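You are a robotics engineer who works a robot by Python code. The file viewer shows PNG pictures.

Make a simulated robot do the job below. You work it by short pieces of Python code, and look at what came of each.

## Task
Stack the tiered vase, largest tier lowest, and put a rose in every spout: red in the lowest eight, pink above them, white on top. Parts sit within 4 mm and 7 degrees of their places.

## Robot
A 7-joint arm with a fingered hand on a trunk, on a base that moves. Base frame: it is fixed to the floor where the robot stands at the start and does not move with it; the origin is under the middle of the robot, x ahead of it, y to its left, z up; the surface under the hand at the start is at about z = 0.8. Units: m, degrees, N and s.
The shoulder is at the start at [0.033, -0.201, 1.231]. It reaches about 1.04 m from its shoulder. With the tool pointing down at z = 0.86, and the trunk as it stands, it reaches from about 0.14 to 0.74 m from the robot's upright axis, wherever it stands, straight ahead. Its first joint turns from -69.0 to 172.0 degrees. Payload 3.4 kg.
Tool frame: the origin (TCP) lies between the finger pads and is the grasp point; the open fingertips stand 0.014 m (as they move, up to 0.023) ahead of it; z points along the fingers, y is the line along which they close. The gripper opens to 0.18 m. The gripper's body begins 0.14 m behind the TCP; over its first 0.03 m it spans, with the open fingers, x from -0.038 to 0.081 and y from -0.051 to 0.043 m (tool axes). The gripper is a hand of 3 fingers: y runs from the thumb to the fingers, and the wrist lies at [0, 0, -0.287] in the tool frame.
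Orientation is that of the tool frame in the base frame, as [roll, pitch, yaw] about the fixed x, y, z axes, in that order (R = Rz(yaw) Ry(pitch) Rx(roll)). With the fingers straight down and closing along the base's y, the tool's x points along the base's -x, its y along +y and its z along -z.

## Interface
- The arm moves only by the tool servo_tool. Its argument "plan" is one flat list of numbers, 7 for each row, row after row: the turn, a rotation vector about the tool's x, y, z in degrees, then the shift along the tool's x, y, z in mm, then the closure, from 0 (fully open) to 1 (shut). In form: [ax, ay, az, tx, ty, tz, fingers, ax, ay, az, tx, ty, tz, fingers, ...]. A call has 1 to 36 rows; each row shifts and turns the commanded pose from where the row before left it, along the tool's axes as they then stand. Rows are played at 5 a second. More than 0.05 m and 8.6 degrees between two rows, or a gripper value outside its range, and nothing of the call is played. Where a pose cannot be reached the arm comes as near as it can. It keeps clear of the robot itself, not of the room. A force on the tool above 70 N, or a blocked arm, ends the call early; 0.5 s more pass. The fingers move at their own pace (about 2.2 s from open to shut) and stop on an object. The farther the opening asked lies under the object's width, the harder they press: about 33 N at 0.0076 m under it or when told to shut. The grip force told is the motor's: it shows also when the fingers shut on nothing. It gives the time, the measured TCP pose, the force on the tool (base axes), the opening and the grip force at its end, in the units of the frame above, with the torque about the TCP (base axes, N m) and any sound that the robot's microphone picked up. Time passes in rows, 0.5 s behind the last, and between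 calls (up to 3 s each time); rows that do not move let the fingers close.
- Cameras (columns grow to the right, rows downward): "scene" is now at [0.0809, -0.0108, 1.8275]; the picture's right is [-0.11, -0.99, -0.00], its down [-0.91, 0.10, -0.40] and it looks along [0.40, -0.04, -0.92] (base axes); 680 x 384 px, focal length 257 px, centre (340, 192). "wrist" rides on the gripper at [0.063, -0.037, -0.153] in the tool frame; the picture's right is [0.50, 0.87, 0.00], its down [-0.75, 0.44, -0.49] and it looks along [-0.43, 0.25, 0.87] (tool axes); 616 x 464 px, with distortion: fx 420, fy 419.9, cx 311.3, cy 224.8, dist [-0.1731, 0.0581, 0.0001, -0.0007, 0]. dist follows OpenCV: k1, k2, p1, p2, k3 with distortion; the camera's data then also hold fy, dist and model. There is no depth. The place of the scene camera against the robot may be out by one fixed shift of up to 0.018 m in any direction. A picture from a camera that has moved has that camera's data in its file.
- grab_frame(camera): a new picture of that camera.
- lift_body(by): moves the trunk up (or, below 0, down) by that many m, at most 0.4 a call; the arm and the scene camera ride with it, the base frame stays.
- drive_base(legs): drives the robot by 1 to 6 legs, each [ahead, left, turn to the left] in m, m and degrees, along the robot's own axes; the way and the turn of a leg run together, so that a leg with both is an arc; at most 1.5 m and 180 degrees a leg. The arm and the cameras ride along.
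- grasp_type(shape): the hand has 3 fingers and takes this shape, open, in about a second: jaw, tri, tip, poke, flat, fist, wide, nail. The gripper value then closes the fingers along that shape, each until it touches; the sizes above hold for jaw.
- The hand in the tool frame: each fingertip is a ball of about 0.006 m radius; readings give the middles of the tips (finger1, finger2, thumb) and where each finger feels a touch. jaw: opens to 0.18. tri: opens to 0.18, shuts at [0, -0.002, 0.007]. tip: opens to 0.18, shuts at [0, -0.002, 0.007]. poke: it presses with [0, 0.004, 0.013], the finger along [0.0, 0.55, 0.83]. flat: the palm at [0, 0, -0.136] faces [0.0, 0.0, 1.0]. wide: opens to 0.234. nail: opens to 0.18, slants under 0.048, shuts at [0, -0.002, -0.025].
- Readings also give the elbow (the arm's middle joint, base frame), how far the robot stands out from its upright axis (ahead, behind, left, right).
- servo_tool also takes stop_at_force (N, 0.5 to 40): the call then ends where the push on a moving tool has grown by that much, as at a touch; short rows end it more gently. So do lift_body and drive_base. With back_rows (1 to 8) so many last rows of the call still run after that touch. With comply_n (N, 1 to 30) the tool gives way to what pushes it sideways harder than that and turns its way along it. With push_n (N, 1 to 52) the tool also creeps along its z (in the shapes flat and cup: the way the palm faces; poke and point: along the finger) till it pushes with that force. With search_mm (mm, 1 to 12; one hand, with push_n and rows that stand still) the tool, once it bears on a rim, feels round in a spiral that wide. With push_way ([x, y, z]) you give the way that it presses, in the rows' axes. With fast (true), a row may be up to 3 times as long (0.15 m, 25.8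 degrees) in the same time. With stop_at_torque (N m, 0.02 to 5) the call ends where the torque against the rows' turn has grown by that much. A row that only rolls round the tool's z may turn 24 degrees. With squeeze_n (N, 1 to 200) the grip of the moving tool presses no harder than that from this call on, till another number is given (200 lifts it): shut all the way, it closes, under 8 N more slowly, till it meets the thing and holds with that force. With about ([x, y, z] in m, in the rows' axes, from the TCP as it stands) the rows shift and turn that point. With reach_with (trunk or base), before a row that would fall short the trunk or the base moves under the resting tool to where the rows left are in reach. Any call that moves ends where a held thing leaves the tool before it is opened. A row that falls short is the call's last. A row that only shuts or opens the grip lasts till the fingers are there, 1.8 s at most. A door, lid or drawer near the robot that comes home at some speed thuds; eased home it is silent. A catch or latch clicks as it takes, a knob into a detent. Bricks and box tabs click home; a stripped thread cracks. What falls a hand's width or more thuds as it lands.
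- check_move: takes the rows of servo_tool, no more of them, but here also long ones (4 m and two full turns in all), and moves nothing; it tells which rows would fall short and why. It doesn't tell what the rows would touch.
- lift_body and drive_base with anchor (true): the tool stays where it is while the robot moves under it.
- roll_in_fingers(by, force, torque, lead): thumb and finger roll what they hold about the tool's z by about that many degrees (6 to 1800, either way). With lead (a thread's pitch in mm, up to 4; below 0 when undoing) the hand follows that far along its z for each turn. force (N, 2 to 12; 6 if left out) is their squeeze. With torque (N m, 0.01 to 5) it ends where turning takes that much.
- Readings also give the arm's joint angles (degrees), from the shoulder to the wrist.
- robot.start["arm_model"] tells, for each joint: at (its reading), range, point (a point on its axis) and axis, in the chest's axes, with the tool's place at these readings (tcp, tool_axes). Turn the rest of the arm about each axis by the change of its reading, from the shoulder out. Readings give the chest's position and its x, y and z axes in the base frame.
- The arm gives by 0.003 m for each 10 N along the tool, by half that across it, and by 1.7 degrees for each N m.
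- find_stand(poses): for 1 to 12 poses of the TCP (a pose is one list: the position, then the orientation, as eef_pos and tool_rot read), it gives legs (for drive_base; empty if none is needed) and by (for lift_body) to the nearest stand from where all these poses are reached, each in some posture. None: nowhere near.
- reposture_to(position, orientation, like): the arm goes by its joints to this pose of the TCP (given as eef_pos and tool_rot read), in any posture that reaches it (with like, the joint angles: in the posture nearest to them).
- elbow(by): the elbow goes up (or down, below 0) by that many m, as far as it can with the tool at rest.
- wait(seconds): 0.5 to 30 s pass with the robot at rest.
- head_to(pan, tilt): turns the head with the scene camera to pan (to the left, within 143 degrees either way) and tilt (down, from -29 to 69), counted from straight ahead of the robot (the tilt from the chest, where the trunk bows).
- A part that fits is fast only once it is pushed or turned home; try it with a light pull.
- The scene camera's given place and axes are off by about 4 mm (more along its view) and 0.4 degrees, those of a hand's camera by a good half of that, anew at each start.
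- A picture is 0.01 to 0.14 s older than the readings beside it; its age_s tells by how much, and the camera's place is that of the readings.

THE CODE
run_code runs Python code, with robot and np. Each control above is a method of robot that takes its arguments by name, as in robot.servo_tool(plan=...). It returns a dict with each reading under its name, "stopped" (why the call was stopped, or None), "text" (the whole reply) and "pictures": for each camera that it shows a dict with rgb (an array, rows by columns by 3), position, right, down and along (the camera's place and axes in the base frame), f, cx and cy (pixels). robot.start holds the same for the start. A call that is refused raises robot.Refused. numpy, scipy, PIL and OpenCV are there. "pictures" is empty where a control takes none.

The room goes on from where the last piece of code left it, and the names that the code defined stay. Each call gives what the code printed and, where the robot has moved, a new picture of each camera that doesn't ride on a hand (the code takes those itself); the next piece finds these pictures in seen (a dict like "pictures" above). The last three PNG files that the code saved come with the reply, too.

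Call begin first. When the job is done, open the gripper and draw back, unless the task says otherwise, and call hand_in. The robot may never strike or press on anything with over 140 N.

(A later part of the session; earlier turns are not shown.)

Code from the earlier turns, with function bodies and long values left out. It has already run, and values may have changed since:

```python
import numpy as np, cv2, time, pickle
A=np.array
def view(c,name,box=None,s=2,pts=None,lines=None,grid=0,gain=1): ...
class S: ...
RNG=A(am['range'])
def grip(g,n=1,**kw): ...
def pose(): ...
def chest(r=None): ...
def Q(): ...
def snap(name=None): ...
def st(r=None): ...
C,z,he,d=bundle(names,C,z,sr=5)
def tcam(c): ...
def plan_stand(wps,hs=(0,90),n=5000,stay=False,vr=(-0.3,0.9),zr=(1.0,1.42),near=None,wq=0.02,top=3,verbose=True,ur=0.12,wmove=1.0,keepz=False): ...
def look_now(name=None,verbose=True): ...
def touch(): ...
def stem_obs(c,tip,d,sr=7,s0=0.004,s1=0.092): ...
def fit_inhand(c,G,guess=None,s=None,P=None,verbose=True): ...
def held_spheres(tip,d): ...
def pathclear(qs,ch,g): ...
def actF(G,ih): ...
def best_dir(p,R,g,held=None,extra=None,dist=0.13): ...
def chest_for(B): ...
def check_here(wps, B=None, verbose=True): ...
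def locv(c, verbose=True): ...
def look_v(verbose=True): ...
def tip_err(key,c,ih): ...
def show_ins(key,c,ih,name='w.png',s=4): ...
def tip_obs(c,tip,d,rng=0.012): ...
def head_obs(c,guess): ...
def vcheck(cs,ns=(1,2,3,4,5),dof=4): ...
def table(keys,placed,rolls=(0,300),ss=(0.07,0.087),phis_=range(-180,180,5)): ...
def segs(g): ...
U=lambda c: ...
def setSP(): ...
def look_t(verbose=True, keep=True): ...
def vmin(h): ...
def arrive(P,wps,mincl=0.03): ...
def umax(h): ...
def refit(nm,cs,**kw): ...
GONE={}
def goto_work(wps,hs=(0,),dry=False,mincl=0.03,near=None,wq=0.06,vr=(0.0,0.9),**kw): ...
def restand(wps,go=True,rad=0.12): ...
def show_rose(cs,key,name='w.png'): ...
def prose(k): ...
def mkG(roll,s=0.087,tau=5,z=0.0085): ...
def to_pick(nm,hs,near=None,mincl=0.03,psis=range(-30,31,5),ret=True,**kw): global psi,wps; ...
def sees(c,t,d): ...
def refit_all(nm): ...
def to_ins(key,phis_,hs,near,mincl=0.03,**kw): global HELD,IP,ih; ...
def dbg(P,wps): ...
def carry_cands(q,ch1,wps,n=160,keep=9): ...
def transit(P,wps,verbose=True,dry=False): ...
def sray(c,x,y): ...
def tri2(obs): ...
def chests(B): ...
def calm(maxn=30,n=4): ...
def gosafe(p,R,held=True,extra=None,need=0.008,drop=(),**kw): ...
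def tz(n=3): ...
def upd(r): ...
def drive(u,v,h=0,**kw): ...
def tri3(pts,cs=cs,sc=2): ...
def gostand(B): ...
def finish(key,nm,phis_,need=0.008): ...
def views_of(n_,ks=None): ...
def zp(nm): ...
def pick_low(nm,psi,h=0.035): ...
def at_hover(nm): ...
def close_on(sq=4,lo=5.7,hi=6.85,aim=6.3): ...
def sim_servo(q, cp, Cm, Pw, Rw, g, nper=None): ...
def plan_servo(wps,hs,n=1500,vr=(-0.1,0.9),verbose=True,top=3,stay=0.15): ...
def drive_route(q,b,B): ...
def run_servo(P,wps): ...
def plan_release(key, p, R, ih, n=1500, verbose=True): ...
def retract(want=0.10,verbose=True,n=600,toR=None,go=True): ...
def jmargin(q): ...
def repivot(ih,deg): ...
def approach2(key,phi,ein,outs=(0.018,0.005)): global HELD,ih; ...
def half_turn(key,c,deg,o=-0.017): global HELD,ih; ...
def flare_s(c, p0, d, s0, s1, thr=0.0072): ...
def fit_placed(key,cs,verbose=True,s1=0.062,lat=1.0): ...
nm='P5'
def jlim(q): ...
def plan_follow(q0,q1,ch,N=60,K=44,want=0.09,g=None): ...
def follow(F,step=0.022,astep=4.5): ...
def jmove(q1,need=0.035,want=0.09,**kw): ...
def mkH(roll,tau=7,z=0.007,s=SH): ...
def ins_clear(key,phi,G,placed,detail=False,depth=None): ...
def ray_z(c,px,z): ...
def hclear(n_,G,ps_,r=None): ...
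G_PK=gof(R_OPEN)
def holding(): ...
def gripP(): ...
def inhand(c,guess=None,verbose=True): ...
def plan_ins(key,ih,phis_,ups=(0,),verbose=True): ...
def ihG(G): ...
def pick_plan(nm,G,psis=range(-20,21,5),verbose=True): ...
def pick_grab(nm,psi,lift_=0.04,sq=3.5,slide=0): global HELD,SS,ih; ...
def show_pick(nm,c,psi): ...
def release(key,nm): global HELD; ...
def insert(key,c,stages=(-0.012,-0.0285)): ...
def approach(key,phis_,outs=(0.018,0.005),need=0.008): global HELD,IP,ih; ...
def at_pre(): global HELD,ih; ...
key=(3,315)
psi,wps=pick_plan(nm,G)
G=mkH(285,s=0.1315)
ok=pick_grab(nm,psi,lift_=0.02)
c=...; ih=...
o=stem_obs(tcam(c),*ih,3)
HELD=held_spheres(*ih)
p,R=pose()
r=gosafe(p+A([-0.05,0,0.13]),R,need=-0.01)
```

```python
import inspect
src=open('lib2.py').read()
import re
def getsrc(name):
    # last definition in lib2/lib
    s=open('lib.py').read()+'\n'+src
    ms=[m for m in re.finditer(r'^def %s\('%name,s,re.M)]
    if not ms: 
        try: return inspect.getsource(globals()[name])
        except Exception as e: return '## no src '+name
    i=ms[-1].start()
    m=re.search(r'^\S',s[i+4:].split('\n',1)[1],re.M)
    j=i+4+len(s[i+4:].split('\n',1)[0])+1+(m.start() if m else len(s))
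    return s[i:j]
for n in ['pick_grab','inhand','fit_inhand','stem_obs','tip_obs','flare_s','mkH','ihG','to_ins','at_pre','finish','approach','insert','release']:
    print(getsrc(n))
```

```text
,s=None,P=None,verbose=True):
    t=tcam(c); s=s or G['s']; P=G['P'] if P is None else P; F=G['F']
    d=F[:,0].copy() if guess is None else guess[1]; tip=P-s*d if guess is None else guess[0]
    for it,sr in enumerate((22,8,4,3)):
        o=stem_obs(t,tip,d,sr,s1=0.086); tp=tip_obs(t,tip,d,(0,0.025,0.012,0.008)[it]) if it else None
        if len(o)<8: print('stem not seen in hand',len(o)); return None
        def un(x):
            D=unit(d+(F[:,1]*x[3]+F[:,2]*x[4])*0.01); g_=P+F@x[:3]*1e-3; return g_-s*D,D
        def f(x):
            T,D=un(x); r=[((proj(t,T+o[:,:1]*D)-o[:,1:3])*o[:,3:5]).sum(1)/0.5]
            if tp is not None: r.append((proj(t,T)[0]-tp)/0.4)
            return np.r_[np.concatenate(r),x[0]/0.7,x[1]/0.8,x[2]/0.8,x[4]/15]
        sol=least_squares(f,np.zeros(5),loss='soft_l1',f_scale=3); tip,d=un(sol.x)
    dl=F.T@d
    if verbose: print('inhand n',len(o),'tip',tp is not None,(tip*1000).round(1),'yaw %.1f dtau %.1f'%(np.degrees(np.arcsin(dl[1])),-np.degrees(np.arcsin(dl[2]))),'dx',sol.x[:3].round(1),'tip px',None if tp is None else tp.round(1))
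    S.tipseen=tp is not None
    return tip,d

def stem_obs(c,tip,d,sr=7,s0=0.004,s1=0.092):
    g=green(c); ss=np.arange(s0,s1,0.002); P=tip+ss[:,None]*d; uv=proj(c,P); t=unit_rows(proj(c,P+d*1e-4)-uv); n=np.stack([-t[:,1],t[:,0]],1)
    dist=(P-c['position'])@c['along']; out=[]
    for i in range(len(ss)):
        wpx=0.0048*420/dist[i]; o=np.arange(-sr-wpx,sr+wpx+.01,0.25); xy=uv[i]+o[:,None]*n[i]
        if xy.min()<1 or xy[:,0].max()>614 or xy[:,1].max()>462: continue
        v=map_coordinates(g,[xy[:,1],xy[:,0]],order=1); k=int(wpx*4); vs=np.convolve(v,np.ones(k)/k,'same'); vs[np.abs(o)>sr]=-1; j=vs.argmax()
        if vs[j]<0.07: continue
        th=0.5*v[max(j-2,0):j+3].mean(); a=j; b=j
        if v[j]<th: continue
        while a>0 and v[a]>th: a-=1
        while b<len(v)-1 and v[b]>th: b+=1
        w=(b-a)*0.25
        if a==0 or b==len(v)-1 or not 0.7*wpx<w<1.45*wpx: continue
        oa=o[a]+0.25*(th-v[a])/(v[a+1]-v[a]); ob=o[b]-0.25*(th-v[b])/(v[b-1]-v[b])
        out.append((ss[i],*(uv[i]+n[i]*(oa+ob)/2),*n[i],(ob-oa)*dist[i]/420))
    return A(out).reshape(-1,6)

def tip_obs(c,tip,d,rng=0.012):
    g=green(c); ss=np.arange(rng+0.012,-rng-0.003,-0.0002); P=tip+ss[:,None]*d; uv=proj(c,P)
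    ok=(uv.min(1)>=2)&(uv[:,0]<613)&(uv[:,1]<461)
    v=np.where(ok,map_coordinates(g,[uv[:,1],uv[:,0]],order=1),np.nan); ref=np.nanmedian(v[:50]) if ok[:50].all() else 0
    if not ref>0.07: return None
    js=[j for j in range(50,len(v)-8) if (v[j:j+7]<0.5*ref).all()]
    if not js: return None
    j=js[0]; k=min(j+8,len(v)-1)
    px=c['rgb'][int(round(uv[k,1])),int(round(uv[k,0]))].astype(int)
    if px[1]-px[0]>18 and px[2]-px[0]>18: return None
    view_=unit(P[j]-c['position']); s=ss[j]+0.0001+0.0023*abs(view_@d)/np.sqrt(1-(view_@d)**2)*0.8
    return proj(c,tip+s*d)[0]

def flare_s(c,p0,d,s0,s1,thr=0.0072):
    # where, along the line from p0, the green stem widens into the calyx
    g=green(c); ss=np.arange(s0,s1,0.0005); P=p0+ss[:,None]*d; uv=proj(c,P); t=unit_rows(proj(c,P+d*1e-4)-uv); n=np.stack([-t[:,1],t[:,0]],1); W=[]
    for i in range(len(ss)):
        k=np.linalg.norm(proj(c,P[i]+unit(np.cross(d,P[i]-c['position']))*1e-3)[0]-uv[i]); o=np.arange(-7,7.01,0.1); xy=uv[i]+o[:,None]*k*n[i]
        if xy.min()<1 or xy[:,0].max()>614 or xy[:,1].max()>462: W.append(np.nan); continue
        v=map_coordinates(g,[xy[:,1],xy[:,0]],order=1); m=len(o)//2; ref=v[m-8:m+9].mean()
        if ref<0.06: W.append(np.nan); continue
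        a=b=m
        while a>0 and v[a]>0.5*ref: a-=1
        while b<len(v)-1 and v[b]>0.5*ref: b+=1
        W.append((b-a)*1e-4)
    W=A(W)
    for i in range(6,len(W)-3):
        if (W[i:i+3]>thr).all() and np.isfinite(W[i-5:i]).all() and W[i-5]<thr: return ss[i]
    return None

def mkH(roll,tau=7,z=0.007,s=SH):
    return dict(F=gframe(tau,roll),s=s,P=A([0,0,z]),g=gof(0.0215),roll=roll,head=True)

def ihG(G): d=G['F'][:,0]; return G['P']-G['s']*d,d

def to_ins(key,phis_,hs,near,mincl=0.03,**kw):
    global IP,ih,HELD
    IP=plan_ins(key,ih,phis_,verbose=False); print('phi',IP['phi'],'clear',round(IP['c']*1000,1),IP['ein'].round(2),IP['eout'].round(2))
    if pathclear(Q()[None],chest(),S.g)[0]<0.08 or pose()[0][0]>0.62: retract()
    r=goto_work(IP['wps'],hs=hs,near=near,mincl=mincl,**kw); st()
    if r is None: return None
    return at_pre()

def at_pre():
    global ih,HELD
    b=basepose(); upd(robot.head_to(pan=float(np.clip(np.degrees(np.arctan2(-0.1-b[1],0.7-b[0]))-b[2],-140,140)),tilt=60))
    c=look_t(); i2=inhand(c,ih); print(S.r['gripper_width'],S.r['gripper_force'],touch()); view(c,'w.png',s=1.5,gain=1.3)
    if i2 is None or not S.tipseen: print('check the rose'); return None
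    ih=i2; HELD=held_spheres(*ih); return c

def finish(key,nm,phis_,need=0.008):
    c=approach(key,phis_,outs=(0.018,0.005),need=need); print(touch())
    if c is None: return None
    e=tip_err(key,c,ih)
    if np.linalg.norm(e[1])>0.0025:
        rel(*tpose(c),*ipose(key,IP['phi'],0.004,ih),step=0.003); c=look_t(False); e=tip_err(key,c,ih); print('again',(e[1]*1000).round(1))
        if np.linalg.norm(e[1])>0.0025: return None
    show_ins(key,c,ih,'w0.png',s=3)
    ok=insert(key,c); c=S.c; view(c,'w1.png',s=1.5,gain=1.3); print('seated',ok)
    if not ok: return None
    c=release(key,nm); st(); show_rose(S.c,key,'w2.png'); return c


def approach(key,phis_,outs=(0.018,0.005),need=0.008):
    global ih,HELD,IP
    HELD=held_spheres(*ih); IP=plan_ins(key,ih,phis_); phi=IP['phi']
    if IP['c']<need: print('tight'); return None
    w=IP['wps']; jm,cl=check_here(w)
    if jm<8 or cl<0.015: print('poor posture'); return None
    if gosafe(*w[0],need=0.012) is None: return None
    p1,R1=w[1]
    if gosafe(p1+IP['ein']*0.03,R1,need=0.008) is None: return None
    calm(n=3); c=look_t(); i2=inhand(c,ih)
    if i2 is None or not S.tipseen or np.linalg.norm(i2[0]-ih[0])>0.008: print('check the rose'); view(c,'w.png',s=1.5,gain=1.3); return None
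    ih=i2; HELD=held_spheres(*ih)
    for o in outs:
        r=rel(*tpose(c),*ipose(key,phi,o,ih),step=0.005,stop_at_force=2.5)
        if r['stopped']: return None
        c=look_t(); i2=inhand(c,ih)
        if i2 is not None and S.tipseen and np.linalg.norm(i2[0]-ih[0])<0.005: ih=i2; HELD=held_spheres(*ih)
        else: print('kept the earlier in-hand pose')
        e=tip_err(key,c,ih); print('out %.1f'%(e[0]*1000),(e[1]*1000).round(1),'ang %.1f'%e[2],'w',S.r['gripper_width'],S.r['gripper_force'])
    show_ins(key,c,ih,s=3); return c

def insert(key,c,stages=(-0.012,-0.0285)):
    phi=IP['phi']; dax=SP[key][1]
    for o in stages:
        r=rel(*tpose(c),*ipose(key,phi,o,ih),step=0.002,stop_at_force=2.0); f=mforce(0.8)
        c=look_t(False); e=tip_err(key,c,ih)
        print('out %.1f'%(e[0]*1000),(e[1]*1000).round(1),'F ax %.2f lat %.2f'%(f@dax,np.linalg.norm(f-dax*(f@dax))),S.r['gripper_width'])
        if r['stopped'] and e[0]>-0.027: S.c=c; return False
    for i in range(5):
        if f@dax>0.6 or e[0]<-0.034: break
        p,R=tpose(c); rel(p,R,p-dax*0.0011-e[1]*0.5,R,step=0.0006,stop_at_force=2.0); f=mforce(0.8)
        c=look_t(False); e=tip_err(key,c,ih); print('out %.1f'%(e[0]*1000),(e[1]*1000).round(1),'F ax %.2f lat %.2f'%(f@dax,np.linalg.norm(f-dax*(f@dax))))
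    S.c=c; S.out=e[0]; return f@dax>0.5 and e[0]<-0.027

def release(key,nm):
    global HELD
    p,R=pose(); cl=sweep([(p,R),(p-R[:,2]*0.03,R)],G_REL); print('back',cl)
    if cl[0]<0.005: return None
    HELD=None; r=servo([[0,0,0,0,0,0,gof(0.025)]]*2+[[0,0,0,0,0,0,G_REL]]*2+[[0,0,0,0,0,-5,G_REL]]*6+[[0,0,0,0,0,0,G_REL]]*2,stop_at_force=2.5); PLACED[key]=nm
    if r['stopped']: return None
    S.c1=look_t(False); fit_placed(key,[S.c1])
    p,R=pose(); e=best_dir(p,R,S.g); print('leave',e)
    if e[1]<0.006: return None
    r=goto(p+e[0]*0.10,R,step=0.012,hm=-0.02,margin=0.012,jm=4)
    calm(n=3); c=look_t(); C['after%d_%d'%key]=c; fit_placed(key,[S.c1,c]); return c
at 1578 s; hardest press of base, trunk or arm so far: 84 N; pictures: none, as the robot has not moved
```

```python
for n in ['pick_grab','inhand','to_pick','at_hover','pick_plan','pick_pose','refit','zp','plan_ins','goto_work','transit','arrive']:
    print(getsrc(n))
```

```text
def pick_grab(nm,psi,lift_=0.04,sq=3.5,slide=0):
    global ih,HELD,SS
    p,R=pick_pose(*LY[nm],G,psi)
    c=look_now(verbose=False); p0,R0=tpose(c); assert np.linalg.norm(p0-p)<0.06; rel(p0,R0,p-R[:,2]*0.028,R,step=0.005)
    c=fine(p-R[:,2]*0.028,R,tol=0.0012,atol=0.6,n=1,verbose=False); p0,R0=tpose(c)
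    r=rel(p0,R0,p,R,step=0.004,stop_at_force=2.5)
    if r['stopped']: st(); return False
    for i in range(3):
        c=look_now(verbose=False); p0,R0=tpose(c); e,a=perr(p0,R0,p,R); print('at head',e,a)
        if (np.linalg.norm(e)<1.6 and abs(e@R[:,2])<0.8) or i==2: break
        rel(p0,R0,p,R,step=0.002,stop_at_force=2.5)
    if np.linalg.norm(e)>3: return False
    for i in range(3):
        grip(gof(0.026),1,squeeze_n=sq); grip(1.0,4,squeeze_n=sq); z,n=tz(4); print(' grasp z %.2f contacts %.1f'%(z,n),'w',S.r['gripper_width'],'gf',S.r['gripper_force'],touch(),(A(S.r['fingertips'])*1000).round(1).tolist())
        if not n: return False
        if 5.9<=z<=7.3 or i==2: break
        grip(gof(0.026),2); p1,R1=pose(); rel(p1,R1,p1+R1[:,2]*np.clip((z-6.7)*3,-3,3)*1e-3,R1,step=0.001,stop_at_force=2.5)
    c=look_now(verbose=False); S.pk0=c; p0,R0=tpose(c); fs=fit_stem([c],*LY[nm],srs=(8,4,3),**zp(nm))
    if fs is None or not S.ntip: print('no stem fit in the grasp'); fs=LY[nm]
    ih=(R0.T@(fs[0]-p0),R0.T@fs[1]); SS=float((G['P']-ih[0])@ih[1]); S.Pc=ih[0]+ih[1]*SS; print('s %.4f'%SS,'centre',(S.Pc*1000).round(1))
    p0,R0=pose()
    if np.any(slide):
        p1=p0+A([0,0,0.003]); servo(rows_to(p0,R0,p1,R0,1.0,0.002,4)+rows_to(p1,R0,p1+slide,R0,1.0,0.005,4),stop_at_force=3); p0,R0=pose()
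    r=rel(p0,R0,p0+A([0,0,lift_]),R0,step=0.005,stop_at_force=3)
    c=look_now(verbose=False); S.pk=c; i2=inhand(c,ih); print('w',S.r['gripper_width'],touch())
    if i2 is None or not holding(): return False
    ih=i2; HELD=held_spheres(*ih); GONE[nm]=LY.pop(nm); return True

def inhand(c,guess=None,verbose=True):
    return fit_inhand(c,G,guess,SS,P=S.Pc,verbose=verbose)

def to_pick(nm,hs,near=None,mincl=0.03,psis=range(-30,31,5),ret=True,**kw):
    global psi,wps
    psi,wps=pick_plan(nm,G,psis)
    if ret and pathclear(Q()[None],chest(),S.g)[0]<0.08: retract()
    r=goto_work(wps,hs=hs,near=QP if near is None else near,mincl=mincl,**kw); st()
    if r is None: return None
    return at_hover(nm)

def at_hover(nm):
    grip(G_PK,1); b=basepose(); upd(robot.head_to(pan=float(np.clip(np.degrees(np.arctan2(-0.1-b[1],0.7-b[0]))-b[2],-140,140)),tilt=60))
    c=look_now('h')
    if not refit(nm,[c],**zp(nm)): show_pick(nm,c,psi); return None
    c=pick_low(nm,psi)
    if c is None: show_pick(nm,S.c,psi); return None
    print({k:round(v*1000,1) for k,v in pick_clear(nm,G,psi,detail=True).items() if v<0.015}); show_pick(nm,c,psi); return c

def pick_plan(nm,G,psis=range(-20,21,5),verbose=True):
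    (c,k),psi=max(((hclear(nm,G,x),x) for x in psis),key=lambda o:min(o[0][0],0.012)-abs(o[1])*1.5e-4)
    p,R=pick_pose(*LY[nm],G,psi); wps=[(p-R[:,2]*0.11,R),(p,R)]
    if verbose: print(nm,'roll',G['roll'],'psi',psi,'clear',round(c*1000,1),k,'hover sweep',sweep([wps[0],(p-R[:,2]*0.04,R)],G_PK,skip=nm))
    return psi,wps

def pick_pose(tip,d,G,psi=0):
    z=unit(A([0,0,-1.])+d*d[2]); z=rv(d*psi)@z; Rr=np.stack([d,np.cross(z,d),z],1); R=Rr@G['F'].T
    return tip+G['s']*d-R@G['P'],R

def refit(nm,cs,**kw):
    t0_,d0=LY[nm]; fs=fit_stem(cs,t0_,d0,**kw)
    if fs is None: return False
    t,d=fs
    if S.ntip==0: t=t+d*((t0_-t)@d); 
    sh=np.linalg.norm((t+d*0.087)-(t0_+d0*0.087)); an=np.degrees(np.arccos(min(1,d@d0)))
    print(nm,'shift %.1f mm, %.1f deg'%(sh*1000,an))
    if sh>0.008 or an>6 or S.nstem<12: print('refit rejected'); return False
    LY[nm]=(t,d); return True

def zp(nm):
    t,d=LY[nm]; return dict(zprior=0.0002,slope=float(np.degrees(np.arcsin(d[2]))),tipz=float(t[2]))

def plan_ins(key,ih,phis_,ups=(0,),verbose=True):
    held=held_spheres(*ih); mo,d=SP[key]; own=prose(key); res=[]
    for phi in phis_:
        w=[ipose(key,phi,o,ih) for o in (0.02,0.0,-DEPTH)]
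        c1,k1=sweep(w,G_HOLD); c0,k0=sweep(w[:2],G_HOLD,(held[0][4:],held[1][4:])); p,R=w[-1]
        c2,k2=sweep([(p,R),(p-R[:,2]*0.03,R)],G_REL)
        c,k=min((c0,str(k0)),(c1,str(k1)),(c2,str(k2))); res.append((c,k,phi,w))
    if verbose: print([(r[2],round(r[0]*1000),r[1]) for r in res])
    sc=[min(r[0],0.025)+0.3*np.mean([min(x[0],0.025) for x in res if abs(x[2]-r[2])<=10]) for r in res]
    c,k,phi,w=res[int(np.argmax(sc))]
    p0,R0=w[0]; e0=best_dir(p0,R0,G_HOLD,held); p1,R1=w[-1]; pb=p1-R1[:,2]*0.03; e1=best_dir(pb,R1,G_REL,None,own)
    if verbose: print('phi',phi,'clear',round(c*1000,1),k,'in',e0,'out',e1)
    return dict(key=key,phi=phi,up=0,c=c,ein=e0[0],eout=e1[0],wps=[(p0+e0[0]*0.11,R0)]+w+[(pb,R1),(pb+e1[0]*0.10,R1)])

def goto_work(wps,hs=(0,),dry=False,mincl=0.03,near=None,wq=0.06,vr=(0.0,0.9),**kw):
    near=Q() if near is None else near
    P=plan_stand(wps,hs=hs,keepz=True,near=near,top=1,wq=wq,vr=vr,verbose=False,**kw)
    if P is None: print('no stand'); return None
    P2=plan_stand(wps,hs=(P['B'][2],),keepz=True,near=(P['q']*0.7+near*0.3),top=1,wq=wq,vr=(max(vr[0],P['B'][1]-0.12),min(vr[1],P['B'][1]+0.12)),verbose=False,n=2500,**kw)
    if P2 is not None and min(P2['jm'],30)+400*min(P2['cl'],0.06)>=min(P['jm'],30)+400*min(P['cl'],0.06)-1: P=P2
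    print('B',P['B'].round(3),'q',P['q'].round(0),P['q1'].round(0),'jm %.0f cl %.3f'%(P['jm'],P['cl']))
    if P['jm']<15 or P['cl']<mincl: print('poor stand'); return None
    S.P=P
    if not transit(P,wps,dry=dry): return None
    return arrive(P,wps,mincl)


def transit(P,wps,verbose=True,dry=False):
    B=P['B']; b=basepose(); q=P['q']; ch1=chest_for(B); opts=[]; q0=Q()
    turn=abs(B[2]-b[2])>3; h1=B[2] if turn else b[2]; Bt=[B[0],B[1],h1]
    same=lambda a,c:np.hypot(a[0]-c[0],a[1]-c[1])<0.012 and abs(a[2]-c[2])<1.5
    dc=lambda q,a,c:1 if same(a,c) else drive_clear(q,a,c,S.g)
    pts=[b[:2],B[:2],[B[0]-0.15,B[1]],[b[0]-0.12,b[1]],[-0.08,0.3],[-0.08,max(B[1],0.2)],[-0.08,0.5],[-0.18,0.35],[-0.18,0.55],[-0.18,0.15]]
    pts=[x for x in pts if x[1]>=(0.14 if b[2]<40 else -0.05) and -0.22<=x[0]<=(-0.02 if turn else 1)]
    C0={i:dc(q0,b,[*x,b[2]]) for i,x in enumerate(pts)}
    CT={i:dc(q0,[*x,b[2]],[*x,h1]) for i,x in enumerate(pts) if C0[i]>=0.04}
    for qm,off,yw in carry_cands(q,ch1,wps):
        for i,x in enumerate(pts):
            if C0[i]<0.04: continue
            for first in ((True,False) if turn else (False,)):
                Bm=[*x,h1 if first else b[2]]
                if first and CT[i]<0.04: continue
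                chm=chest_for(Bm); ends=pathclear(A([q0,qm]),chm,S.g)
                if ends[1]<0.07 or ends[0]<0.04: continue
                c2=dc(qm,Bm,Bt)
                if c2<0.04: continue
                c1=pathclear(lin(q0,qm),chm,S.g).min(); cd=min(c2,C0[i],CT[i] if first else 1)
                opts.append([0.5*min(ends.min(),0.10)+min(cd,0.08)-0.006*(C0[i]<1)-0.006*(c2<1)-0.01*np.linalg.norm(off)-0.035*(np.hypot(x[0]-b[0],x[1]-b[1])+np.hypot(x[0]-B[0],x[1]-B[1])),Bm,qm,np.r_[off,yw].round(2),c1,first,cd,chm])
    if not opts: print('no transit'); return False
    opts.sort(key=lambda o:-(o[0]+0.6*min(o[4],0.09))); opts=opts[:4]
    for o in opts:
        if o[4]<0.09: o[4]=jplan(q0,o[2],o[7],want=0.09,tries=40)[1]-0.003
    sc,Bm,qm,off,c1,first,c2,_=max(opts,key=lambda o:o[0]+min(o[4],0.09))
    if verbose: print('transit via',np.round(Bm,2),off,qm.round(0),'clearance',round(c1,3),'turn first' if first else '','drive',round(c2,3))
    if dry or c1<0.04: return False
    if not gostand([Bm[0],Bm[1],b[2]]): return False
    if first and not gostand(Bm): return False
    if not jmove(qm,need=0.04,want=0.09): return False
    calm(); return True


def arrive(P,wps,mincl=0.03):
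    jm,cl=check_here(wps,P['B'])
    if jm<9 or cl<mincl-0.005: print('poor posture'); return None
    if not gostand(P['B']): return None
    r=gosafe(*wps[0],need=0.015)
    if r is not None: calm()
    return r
at 1578 s; hardest press of base, trunk or arm so far: 84 N; pictures: none, as the robot has not moved
```

```python
for n in ['jmove','plan_follow','follow','retract','restand','gostand','drive','gosafe','goto','rel','check_here','plan_stand','calm']:
    print(getsrc(n))
```

```text
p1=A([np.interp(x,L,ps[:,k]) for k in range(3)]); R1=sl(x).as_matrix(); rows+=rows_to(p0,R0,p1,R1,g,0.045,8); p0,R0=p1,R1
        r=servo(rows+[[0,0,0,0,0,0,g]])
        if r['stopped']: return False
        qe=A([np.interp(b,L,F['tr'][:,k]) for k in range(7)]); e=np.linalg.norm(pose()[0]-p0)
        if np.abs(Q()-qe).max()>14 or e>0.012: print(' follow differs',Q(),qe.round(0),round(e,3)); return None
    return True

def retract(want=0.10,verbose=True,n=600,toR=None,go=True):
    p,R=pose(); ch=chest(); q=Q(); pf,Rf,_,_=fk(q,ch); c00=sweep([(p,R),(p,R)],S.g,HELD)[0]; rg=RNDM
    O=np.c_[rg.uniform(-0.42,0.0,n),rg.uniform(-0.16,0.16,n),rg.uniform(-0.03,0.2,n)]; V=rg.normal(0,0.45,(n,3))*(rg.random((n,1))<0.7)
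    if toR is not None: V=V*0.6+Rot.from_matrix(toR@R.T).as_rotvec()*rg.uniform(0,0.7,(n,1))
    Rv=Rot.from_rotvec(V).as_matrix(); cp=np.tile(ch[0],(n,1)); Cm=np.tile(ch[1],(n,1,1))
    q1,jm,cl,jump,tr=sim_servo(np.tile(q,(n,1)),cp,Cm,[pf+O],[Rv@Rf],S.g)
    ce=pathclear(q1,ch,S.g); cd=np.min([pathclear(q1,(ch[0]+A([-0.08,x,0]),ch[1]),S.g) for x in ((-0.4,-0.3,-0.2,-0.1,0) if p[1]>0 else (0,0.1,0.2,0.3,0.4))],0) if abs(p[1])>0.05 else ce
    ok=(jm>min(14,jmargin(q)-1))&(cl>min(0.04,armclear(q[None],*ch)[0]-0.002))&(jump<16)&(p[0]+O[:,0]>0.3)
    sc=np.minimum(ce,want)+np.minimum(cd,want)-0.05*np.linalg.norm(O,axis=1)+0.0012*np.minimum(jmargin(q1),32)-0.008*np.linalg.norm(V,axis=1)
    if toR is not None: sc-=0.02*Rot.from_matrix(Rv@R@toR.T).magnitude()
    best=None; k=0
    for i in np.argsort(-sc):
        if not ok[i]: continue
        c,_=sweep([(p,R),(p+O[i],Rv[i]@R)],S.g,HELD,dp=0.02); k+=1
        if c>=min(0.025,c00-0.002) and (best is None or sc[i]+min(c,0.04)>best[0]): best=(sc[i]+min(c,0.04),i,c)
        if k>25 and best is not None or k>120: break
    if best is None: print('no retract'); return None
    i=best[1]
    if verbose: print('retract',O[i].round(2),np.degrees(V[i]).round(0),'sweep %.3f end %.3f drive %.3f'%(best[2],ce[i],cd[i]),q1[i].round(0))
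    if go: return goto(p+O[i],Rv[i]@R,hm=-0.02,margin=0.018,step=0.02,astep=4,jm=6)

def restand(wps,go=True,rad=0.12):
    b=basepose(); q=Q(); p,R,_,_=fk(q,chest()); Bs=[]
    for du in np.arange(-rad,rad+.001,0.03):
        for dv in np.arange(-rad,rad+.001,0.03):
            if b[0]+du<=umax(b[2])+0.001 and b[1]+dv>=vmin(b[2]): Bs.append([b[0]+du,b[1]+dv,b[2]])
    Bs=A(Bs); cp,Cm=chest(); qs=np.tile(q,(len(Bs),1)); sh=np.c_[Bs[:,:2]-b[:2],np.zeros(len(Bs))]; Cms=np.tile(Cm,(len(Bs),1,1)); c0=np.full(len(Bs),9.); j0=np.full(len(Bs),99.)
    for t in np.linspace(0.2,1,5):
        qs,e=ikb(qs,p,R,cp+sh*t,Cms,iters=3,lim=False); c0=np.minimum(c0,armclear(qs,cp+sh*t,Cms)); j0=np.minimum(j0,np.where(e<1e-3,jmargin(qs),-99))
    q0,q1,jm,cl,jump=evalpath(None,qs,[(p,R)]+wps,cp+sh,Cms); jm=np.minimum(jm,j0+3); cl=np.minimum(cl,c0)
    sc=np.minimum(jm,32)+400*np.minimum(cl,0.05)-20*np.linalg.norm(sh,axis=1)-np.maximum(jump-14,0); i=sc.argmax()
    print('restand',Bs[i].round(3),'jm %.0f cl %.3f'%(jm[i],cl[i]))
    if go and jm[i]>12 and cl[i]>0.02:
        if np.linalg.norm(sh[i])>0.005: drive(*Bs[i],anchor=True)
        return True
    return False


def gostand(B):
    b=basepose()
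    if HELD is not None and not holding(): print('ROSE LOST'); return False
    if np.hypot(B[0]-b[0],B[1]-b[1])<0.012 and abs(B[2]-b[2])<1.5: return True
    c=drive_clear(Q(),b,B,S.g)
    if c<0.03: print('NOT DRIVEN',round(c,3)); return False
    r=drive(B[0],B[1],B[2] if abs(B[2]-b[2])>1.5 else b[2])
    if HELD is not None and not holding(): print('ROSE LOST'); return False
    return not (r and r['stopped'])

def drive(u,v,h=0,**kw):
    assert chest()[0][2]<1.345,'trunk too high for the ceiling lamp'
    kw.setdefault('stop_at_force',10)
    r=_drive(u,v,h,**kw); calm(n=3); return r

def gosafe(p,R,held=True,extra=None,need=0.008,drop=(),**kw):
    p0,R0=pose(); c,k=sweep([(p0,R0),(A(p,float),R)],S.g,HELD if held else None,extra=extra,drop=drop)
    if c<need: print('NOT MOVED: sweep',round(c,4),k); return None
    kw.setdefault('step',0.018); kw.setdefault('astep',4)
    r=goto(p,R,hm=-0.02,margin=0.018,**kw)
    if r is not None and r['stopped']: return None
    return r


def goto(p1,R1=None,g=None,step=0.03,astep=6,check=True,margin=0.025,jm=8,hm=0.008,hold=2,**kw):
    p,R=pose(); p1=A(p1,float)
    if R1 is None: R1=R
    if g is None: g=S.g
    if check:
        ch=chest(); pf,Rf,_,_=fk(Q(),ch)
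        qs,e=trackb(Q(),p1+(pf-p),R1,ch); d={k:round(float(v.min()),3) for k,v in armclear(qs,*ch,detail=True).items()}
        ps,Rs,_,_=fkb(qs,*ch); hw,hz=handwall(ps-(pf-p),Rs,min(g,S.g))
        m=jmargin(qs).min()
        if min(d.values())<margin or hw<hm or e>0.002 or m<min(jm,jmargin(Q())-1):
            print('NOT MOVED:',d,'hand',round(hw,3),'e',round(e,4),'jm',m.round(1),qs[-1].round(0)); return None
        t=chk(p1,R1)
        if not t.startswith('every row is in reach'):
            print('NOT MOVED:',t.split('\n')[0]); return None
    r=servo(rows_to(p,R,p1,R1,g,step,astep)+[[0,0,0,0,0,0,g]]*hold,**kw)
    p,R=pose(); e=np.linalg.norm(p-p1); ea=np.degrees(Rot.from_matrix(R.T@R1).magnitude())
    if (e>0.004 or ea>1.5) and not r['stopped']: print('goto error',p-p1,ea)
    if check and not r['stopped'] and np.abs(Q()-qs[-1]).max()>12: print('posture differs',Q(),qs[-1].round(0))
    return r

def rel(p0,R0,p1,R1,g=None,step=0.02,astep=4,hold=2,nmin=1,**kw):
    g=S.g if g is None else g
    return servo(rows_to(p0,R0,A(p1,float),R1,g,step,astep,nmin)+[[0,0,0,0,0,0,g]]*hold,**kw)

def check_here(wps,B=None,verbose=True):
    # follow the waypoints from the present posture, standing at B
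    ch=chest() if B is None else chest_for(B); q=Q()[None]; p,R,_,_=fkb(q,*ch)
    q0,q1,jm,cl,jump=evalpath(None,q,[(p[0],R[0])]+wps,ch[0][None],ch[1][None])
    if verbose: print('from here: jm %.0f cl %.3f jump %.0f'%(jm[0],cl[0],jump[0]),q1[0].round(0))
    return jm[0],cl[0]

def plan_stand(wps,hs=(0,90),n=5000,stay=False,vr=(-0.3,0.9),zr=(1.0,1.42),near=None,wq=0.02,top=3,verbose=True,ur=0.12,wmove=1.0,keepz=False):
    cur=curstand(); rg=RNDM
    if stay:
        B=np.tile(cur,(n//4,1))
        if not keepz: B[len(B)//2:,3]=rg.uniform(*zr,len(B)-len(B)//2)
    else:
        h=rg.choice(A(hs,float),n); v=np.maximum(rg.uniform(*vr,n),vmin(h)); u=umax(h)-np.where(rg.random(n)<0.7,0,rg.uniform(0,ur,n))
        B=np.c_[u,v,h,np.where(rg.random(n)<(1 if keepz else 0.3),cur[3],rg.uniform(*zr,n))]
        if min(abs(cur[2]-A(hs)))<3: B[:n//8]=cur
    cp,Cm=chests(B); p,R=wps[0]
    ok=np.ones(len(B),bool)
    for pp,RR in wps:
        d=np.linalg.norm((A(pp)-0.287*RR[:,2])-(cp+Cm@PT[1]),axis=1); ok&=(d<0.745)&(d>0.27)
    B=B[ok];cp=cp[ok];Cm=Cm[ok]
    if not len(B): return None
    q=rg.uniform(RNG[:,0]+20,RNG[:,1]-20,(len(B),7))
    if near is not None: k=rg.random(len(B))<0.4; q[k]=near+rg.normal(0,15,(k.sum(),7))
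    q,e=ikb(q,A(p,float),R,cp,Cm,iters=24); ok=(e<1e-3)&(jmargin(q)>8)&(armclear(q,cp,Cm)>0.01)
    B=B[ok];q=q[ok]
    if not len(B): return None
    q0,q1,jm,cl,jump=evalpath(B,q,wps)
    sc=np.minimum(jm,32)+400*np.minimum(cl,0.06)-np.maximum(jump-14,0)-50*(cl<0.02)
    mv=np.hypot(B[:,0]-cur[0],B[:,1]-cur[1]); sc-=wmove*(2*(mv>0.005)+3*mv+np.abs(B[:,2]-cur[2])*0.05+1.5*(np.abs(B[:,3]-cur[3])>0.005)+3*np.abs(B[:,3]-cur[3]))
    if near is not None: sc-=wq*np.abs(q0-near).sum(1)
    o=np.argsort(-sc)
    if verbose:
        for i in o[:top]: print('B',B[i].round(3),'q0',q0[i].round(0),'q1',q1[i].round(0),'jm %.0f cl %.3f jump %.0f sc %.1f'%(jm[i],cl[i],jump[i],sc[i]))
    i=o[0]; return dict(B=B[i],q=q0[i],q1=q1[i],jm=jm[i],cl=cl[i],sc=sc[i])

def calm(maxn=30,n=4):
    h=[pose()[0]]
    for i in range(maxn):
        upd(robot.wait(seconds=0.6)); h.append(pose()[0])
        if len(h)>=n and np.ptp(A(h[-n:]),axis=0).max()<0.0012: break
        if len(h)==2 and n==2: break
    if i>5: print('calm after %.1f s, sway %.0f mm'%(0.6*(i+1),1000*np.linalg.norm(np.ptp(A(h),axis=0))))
at 1578 s; hardest press of base, trunk or arm so far: 84 N; pictures: none, as the robot has not moved
```

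```python
i=src.rfind('def jlim'); print(src[i:i+5200])
c=look_now(verbose=False)
for ss in (0.1373,0.135,0.133,0.131,0.129):
    i2=fit_inhand(c,G,ih,ss,P=S.Pc); print(ss, flare_s(tcam(c),*i2,0.085,0.125))
view(c,'w.png',s=1.5,gain=1.3); st(); print(touch())
```

```text
(q1, need=0.035, want=0.09, **kw)
    return dict(key=
inhand n 40 tip True [-35.9 131.9  20.4] yaw 0.1 dtau -0.1 dx [ 0.  -0.3 -0.1] tip px [478.9 328.8]
0.1373 0.11050000000000003
inhand n 40 tip True [-34.8 130.   18.4] yaw -0.1 dtau -0.8 dx [ 0.  -0.3 -0.1] tip px [478.9 328.8]
0.135 0.10850000000000003
inhand n 40 tip True [-33.9 128.4  16.8] yaw -0.4 dtau -1.4 dx [ 0.  -0.3 -0.1] tip px [478.9 328.8]
0.133 0.10650000000000003
inhand n 40 tip True [-32.9 126.7  15.2] yaw -0.6 dtau -2.1 dx [ 0.  -0.3 -0.1] tip px [478.8 328.7]
0.131 0.10500000000000002
inhand n 40 tip True [-31.9 125.   13.4] yaw -0.8 dtau -2.8 dx [ 0.  -0.3 -0.1] tip px [478.9 328.8]
0.129 0.10300000000000002
t 1578.3 p [ 0.8285 -0.3059  0.9718] rpy [178.5  -4.9  16.6] F [-0.3  0.9  0.2] w 0.0318 gf 2.6 J [56.1, 97.8, -67.7, 77.4, 94.5, -74.4, 98.5] elb [ 0.436 -0.354  1.325] base [ 0.012  0.057 44.5  ] 
{'touch': [[0.0157, 0.0094, 0.0046], [-0.0162, 0.0091, 0.0061], [-0.0012, -0.0175, 0.0067]]}
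at 1578 s; hardest press of base, trunk or arm so far: 84 N; pictures: w.png
```

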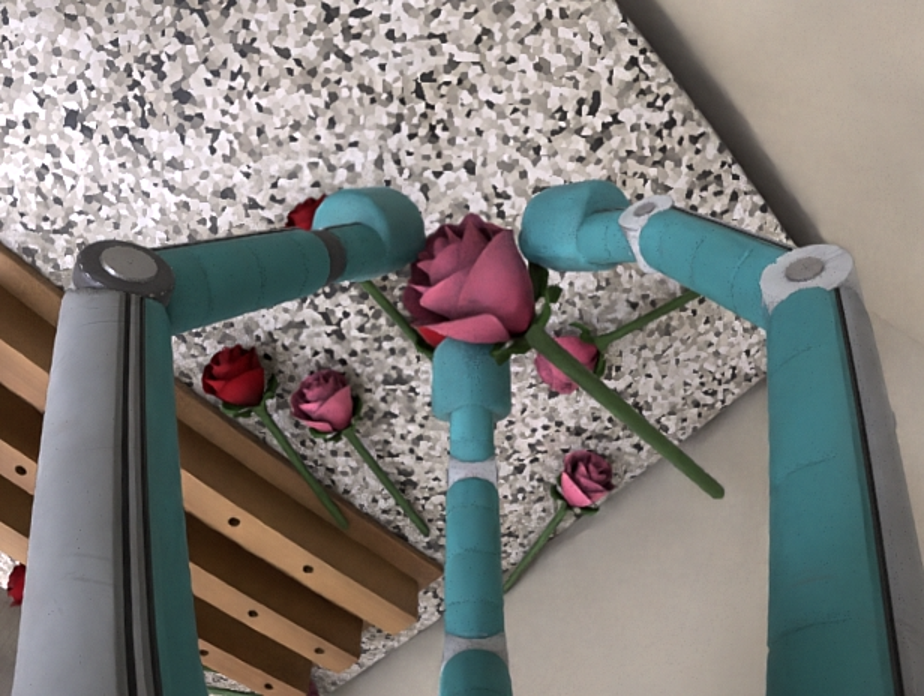

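```python
code='''
def calib(c,verbose=True):
    # choose the tip-to-grasp length so that the calyx flare lies at its known 106.5 mm
    global SS,ih,HELD
    s0=SS; g=ih
    for it in range(3):
        i2=fit_inhand(c,G,g,SS,P=S.Pc,verbose=False)
        if i2 is None or not S.tipseen: print('calib: tip not seen'); SS=s0; return False
        fl=flare_s(tcam(c),*i2,0.085,0.125); g=i2
        if fl is None or abs(fl-0.1065)>0.008: print('calib: no flare',fl); SS=s0; return False
        if abs(fl-0.1065)<0.0004: break
        SS-=(fl-0.1065)*1.05
    ih=fit_inhand(c,G,g,SS,P=S.Pc,verbose=verbose); HELD=held_spheres(*ih); print('calib s %.4f -> %.4f'%(s0,SS)); return True
'''
exec(code); open('lib2.py','a').write(code)
calib(c)
IP=plan_ins(key,ih,(-110,-100,-90,-80))
for hs,near in (((45,),A([29,114,-73,73,-127,-66,81])),((45,),Q())):
    P=plan_stand(IP['wps'],hs=hs,keepz=True,near=near,top=3,wq=0.03,vr=(-0.1,0.4))
jm,cl=check_here(IP['wps'])
```

```text
inhand n 40 tip True [-33.9 128.4  16.9] yaw -0.3 dtau -1.4 dx [ 0.  -0.3 -0.1] tip px [478.9 328.8]
calib s 0.1373 -> 0.1331
[(-110, 38, 'vase'), (-100, 32, 'vase'), (-90, 26, 'vase'), (-80, 22, 'vase')]
phi -110 clear 38.1 vase in (array([-0.4082, -0.4082,  0.8165]), 0.025298825025558472, 'vase', 0.07566449654102325) out (array([-0.8944, -0.4472,  0.    ]), 0.013488352241035392, 'own', 0.07181628583716676)
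B [ 0.017  0.027 45.     1.301] q0 [  45.  107.  -81.   68. -133.  -71.   81.] q1 [  35.  101.  -97.   71. -117.  -85.   59.] jm 30 cl 0.060 jump 4 sc 50.9
B [ 0.017  0.027 45.     1.301] q0 [  45.  107.  -81.   68. -133.  -71.   81.] q1 [  35.  101.  -97.   71. -117.  -85.   59.] jm 30 cl 0.060 jump 4 sc 50.8
B [ 0.017  0.023 45.     1.301] q0 [  40.  107.  -78.   68. -131.  -71.   80.] q1 [  30.  101.  -93.   72. -116.  -85.   59.] jm 30 cl 0.060 jump 4 sc 50.8
B [ 0.017  0.019 45.     1.301] q0 [  38.  107.  -77.   69. -130.  -71.   79.] q1 [  28.  100.  -91.   72. -116.  -85.   58.] jm 30 cl 0.058 jump 4 sc 42.6
B [ 0.012  0.057 44.5    1.301] q0 [  48.  106.  -83.   63. -136.  -74.   85.] q1 [  37.  100. -100.   66. -118.  -88.   63.] jm 27 cl 0.063 jump 5 sc 42.5
B [ 0.012  0.057 44.5    1.301] q0 [  48.  106.  -83.   63. -136.  -74.   85.] q1 [  37.  100. -100.   66. -118.  -88.   63.] jm 27 cl 0.063 jump 5 sc 42.4
from here: jm -69 cl 0.037 jump 9 [  73.  104. -122.   69.  229.  -80.   67.]
at 1578 s; hardest press of base, trunk or arm so far: 84 N; pictures: none, as the robot has not moved
```

```python
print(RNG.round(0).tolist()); print(pathclear(Q()[None],chest(),S.g))
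retract(go=False)
for near in (A([45,107,-81,68,-133,-71,81]),A([45,107,-81,68,47,71,-99])):
    P=plan_stand(IP['wps'],hs=(45,),keepz=True,near=near,top=1,wq=0.1,vr=(-0.1,0.4))
print(getsrc('carry_cands')); print(getsrc('pathclear'))
```

```text
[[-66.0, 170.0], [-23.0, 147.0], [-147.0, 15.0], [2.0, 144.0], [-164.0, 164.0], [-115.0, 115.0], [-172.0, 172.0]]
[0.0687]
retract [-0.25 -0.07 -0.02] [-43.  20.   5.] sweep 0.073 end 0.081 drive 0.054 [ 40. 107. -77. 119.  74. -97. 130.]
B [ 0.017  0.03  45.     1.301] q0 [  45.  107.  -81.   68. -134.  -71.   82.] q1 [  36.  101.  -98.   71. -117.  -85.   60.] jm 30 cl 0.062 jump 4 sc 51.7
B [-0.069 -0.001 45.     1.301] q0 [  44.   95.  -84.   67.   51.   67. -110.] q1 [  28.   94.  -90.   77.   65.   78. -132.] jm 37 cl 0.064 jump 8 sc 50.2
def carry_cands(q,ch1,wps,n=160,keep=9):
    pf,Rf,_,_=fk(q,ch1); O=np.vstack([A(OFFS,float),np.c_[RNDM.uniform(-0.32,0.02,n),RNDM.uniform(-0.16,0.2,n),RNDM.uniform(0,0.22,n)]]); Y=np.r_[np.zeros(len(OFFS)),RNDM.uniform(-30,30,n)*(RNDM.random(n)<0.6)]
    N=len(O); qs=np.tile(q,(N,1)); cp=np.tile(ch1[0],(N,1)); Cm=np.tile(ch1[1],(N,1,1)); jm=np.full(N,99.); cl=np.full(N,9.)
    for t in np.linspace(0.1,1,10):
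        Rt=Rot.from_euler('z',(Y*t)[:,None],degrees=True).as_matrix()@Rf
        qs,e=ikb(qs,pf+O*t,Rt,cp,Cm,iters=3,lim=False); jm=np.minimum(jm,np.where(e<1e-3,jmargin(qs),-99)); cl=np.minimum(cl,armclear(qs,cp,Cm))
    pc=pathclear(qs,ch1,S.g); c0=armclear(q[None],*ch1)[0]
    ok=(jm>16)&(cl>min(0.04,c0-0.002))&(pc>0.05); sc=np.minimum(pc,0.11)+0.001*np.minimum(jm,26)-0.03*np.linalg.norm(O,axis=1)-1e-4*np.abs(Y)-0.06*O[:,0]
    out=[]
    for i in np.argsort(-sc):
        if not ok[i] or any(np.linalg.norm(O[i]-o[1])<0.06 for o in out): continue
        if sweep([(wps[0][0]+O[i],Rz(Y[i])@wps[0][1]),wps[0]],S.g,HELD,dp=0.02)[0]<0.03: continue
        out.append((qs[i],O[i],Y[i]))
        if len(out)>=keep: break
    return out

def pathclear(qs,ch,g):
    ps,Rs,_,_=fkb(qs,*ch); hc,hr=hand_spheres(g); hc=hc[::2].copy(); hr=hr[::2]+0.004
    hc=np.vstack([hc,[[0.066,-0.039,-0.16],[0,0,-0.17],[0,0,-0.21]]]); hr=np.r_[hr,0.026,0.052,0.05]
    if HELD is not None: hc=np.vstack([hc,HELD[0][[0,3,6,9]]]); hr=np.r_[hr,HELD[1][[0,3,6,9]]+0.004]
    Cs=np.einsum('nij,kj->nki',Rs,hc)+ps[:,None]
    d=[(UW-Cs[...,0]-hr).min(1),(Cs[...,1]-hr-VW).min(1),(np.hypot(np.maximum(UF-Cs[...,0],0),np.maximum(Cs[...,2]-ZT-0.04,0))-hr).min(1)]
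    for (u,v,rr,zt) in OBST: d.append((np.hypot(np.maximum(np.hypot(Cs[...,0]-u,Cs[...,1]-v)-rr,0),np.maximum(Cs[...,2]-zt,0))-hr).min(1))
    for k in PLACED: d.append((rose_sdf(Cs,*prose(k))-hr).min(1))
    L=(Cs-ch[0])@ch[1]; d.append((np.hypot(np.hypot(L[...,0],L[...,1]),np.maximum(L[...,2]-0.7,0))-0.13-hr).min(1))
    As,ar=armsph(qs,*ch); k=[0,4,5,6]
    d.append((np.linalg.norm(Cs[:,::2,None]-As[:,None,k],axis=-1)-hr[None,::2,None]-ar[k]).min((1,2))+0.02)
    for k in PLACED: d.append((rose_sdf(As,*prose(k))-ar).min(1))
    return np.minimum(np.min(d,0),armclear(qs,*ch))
at 1578 s; hardest press of base, trunk or arm so far: 84 N; pictures: none, as the robot has not moved
```

```python
r=retract(toR=IP['wps'][0][1]); st(); print(holding(),touch())
for near in (A([45,107,-81,68,-133,-71,81]),A([44,95,-84,67,51,67,-110])):
    goto_work(IP['wps'],hs=(45,),near=near,vr=(-0.1,0.4),wq=0.1,dry=True)
```

```text
retract [-0.14  0.13  0.19] [ -3.  -5. -12.] sweep 0.073 end 0.066 drive 0.066 [ 61. 111. -46. 120.  96. -97. 143.]
t 1581.6 p [ 0.682  -0.1803  1.163 ] rpy [174.4  -9.3   4.8] F [ 0.5 -0.6 -0.1] w 0.032 gf 3.0 J [66.6, 110.0, -51.2, 121.0, 94.0, -98.7, 143.5] elb [ 0.368 -0.4    1.37 ] base [ 0.012  0.057 44.5  ] 
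True {'touch': [[0.0153, 0.0092, 0.0045], [-0.0156, 0.0089, 0.0062], [-0.0005, -0.0177, 0.0063]]}
B [ 0.017  0.024 45.     1.308] q [  45.  107.  -81.   68. -133.  -71.   81.] [  35.  100.  -97.   71. -117.  -85.   59.] jm 30 cl 0.058
transit via [-0.08  0.2  44.5 ] [-0.    0.12  0.14  6.5 ] [  40.  110.  -52.   81. -146.  -53.   96.] clearance 0.108  drive 0.056
B [-0.059  0.017 45.     1.308] q [  45.   97.  -87.   67.   52.   70. -111.] [  30.   94.  -94.   77.   66.   81. -132.] jm 34 cl 0.077
transit via [-0.18  0.15 44.5 ] [-0.07  0.07  0.1  25.82] [ 50.  91. -73.  55.  24.  87. -86.] clearance 0.096  drive 0.063
at 1582 s; hardest press of base, trunk or arm so far: 84 N; pictures: scene
```

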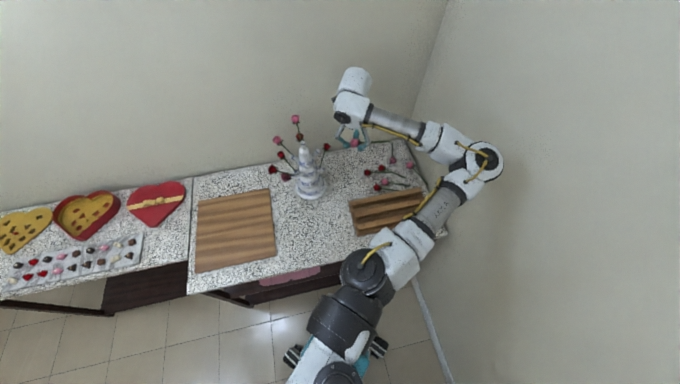

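```python
r=goto_work(IP['wps'],hs=(45,),near=A([45,107,-81,68,-133,-71,81]),vr=(-0.1,0.4),wq=0.1); st(); print(holding(),touch())
if r is not None: c=at_pre()
```

```text
B [ 0.017  0.027 45.     1.308] q [  46.  107.  -82.   68. -134.  -71.   81.] [  36.  100.  -98.   70. -117.  -85.   59.] jm 30 cl 0.060
transit via [-0.08  0.2  44.5 ] [-0.01  0.02  0.12  9.9 ] [  43.  111.  -63.   67. -146.  -74.   99.] clearance 0.113  drive 0.053
 follow: cl 0.100 jm 16 dev 6 jump 7 [  37.  112.  -61.   66. -142.  -75.   97.]
from here: jm 22 cl 0.062 jump 5 [  30.  100.  -95.   70. -115.  -86.   59.]
t 1616.3 p [ 0.8244 -0.1555  1.2033] rpy [-81.4  22.9 -22. ] F [-0.2 -0.3  0. ] w 0.0307 gf 3.1 J [37.4, 106.9, -76.6, 67.9, -130.4, -72.5, 79.6] elb [ 0.404 -0.396  1.382] base [ 0.014  0.031 44.2  ] 
True {'touch': [[0.0148, 0.0091, 0.0044], [-0.0162, 0.0092, 0.0067], [-0.0014, -0.0168, 0.0068]]}
 look_t [0, 0, 13, 46, 22] gran 0 d [-0.8  0.1 -0.5] [-0.06  0.    0.05] yaw [0.0, 1.3, 0.5, 1.9, 0.1] res 0.23
inhand n 41 tip True [-31.9 129.4  11.8] yaw -1.1 dtau -3.6 dx [0. 0. 0.] tip px [485.3 333.2]
0.0307 3.0 {'touch': [[0.0143, 0.0086, 0.0049], [-0.0161, 0.0093, 0.0058], [-0.0008, -0.0168, 0.0067]]}
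at 1617 s; hardest press of base, trunk or arm so far: 84 N; pictures: scene, w.png
```

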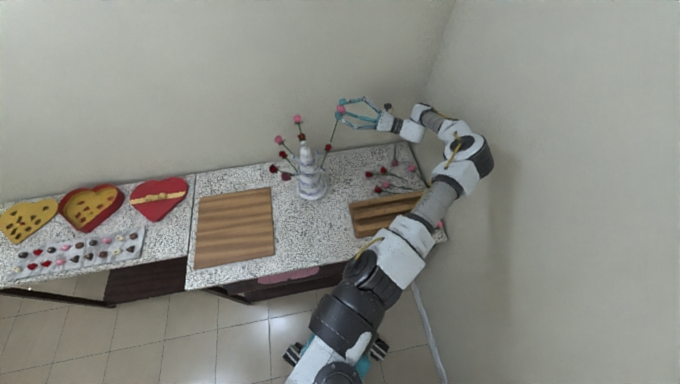

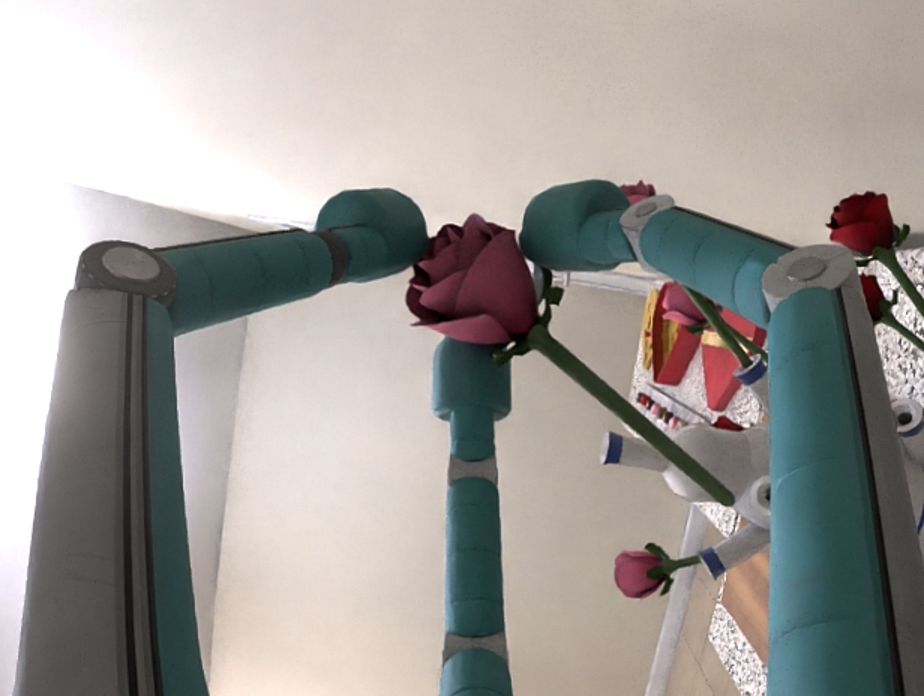

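```python
calib(c)
c=approach(key,(-110,-100,-90),outs=(0.018,0.005)); print(touch()); st()
```

```text
inhand n 40 tip True [-31.8 129.4  11.7] yaw -1.1 dtau -3.7 dx [-0.   0.1  0. ] tip px [485.5 333.3]
calib s 0.1331 -> 0.1331
[(-110, 36, 'vase'), (-100, 30, 'vase'), (-90, 24, 'vase')]
phi -110 clear 36.3 vase in (array([-0.4082, -0.4082,  0.8165]), 0.02524806235730648, 'vase', 0.07571127873659134) out (array([-0.8944, -0.4472,  0.    ]), 0.013303201480119941, 'own', 0.07670135736912331)
from here: jm 28 cl 0.064 jump 4 [  27.   98.  -92.   71. -113.  -87.   58.]
 look_t [0, 7, 46, 75, 0] gran 0 d [-0.7  0.7  0.6] [-0.1  -0.05  0.01] yaw [0.0, 1.3, 1.9, 2.5, 0.1] res 0.25
inhand n 39 tip True [-31.5 129.6  10.3] yaw -1.1 dtau -4.4 dx [-0.   0.5  0.1] tip px [487.  334.8]
 look_t [4, 6, 37, 81, 22] gran 0 d [-1.7  1.   0.9] [-0.1  -0.16  0.06] yaw [-1.7, 1.3, -0.5, 2.3, 0.1] res 0.3
inhand n 41 tip True [-31.2 129.5  11.7] yaw -1.4 dtau -3.7 dx [0.  0.1 0. ] tip px [486.4 332.7]
out 20.5 [ 2.9  0.3 -1.5] ang 0.5 w 0.0316 3.2
 look_t [9, 7, 52, 82, 23] gran 0 d [-1.1  1.4  0.3] [-0.13 -0.16  0.03] yaw [-2.7, 1.3, 0.3, 2.2, 0.1] res 0.41
inhand n 40 tip True [-32.3 129.3  11.7] yaw -1.1 dtau -3.6 dx [ 0.  -0.3 -0.1] tip px [484.7 333.8]
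out 5.1 [-1.   0.9  1.1] ang 0.5 w 0.0317 3.0
{'touch': [[0.0144, 0.0091, 0.0048], [-0.0162, 0.0085, 0.0062], [-0.0005, -0.0156, 0.0074]]}
t 1624.8 p [ 0.8598 -0.1032  1.1036] rpy [-79.   24.  -23.2] F [0.5 0.  0.4] w 0.0317 gf 3.0 J [36.0, 91.6, -78.1, 58.4, -126.3, -71.8, 72.4] elb [ 0.452 -0.36   1.297] base [ 0.014  0.031 44.2  ]
at 1625 s; hardest press of base, trunk or arm so far: 84 N; pictures: scene, w.png
```

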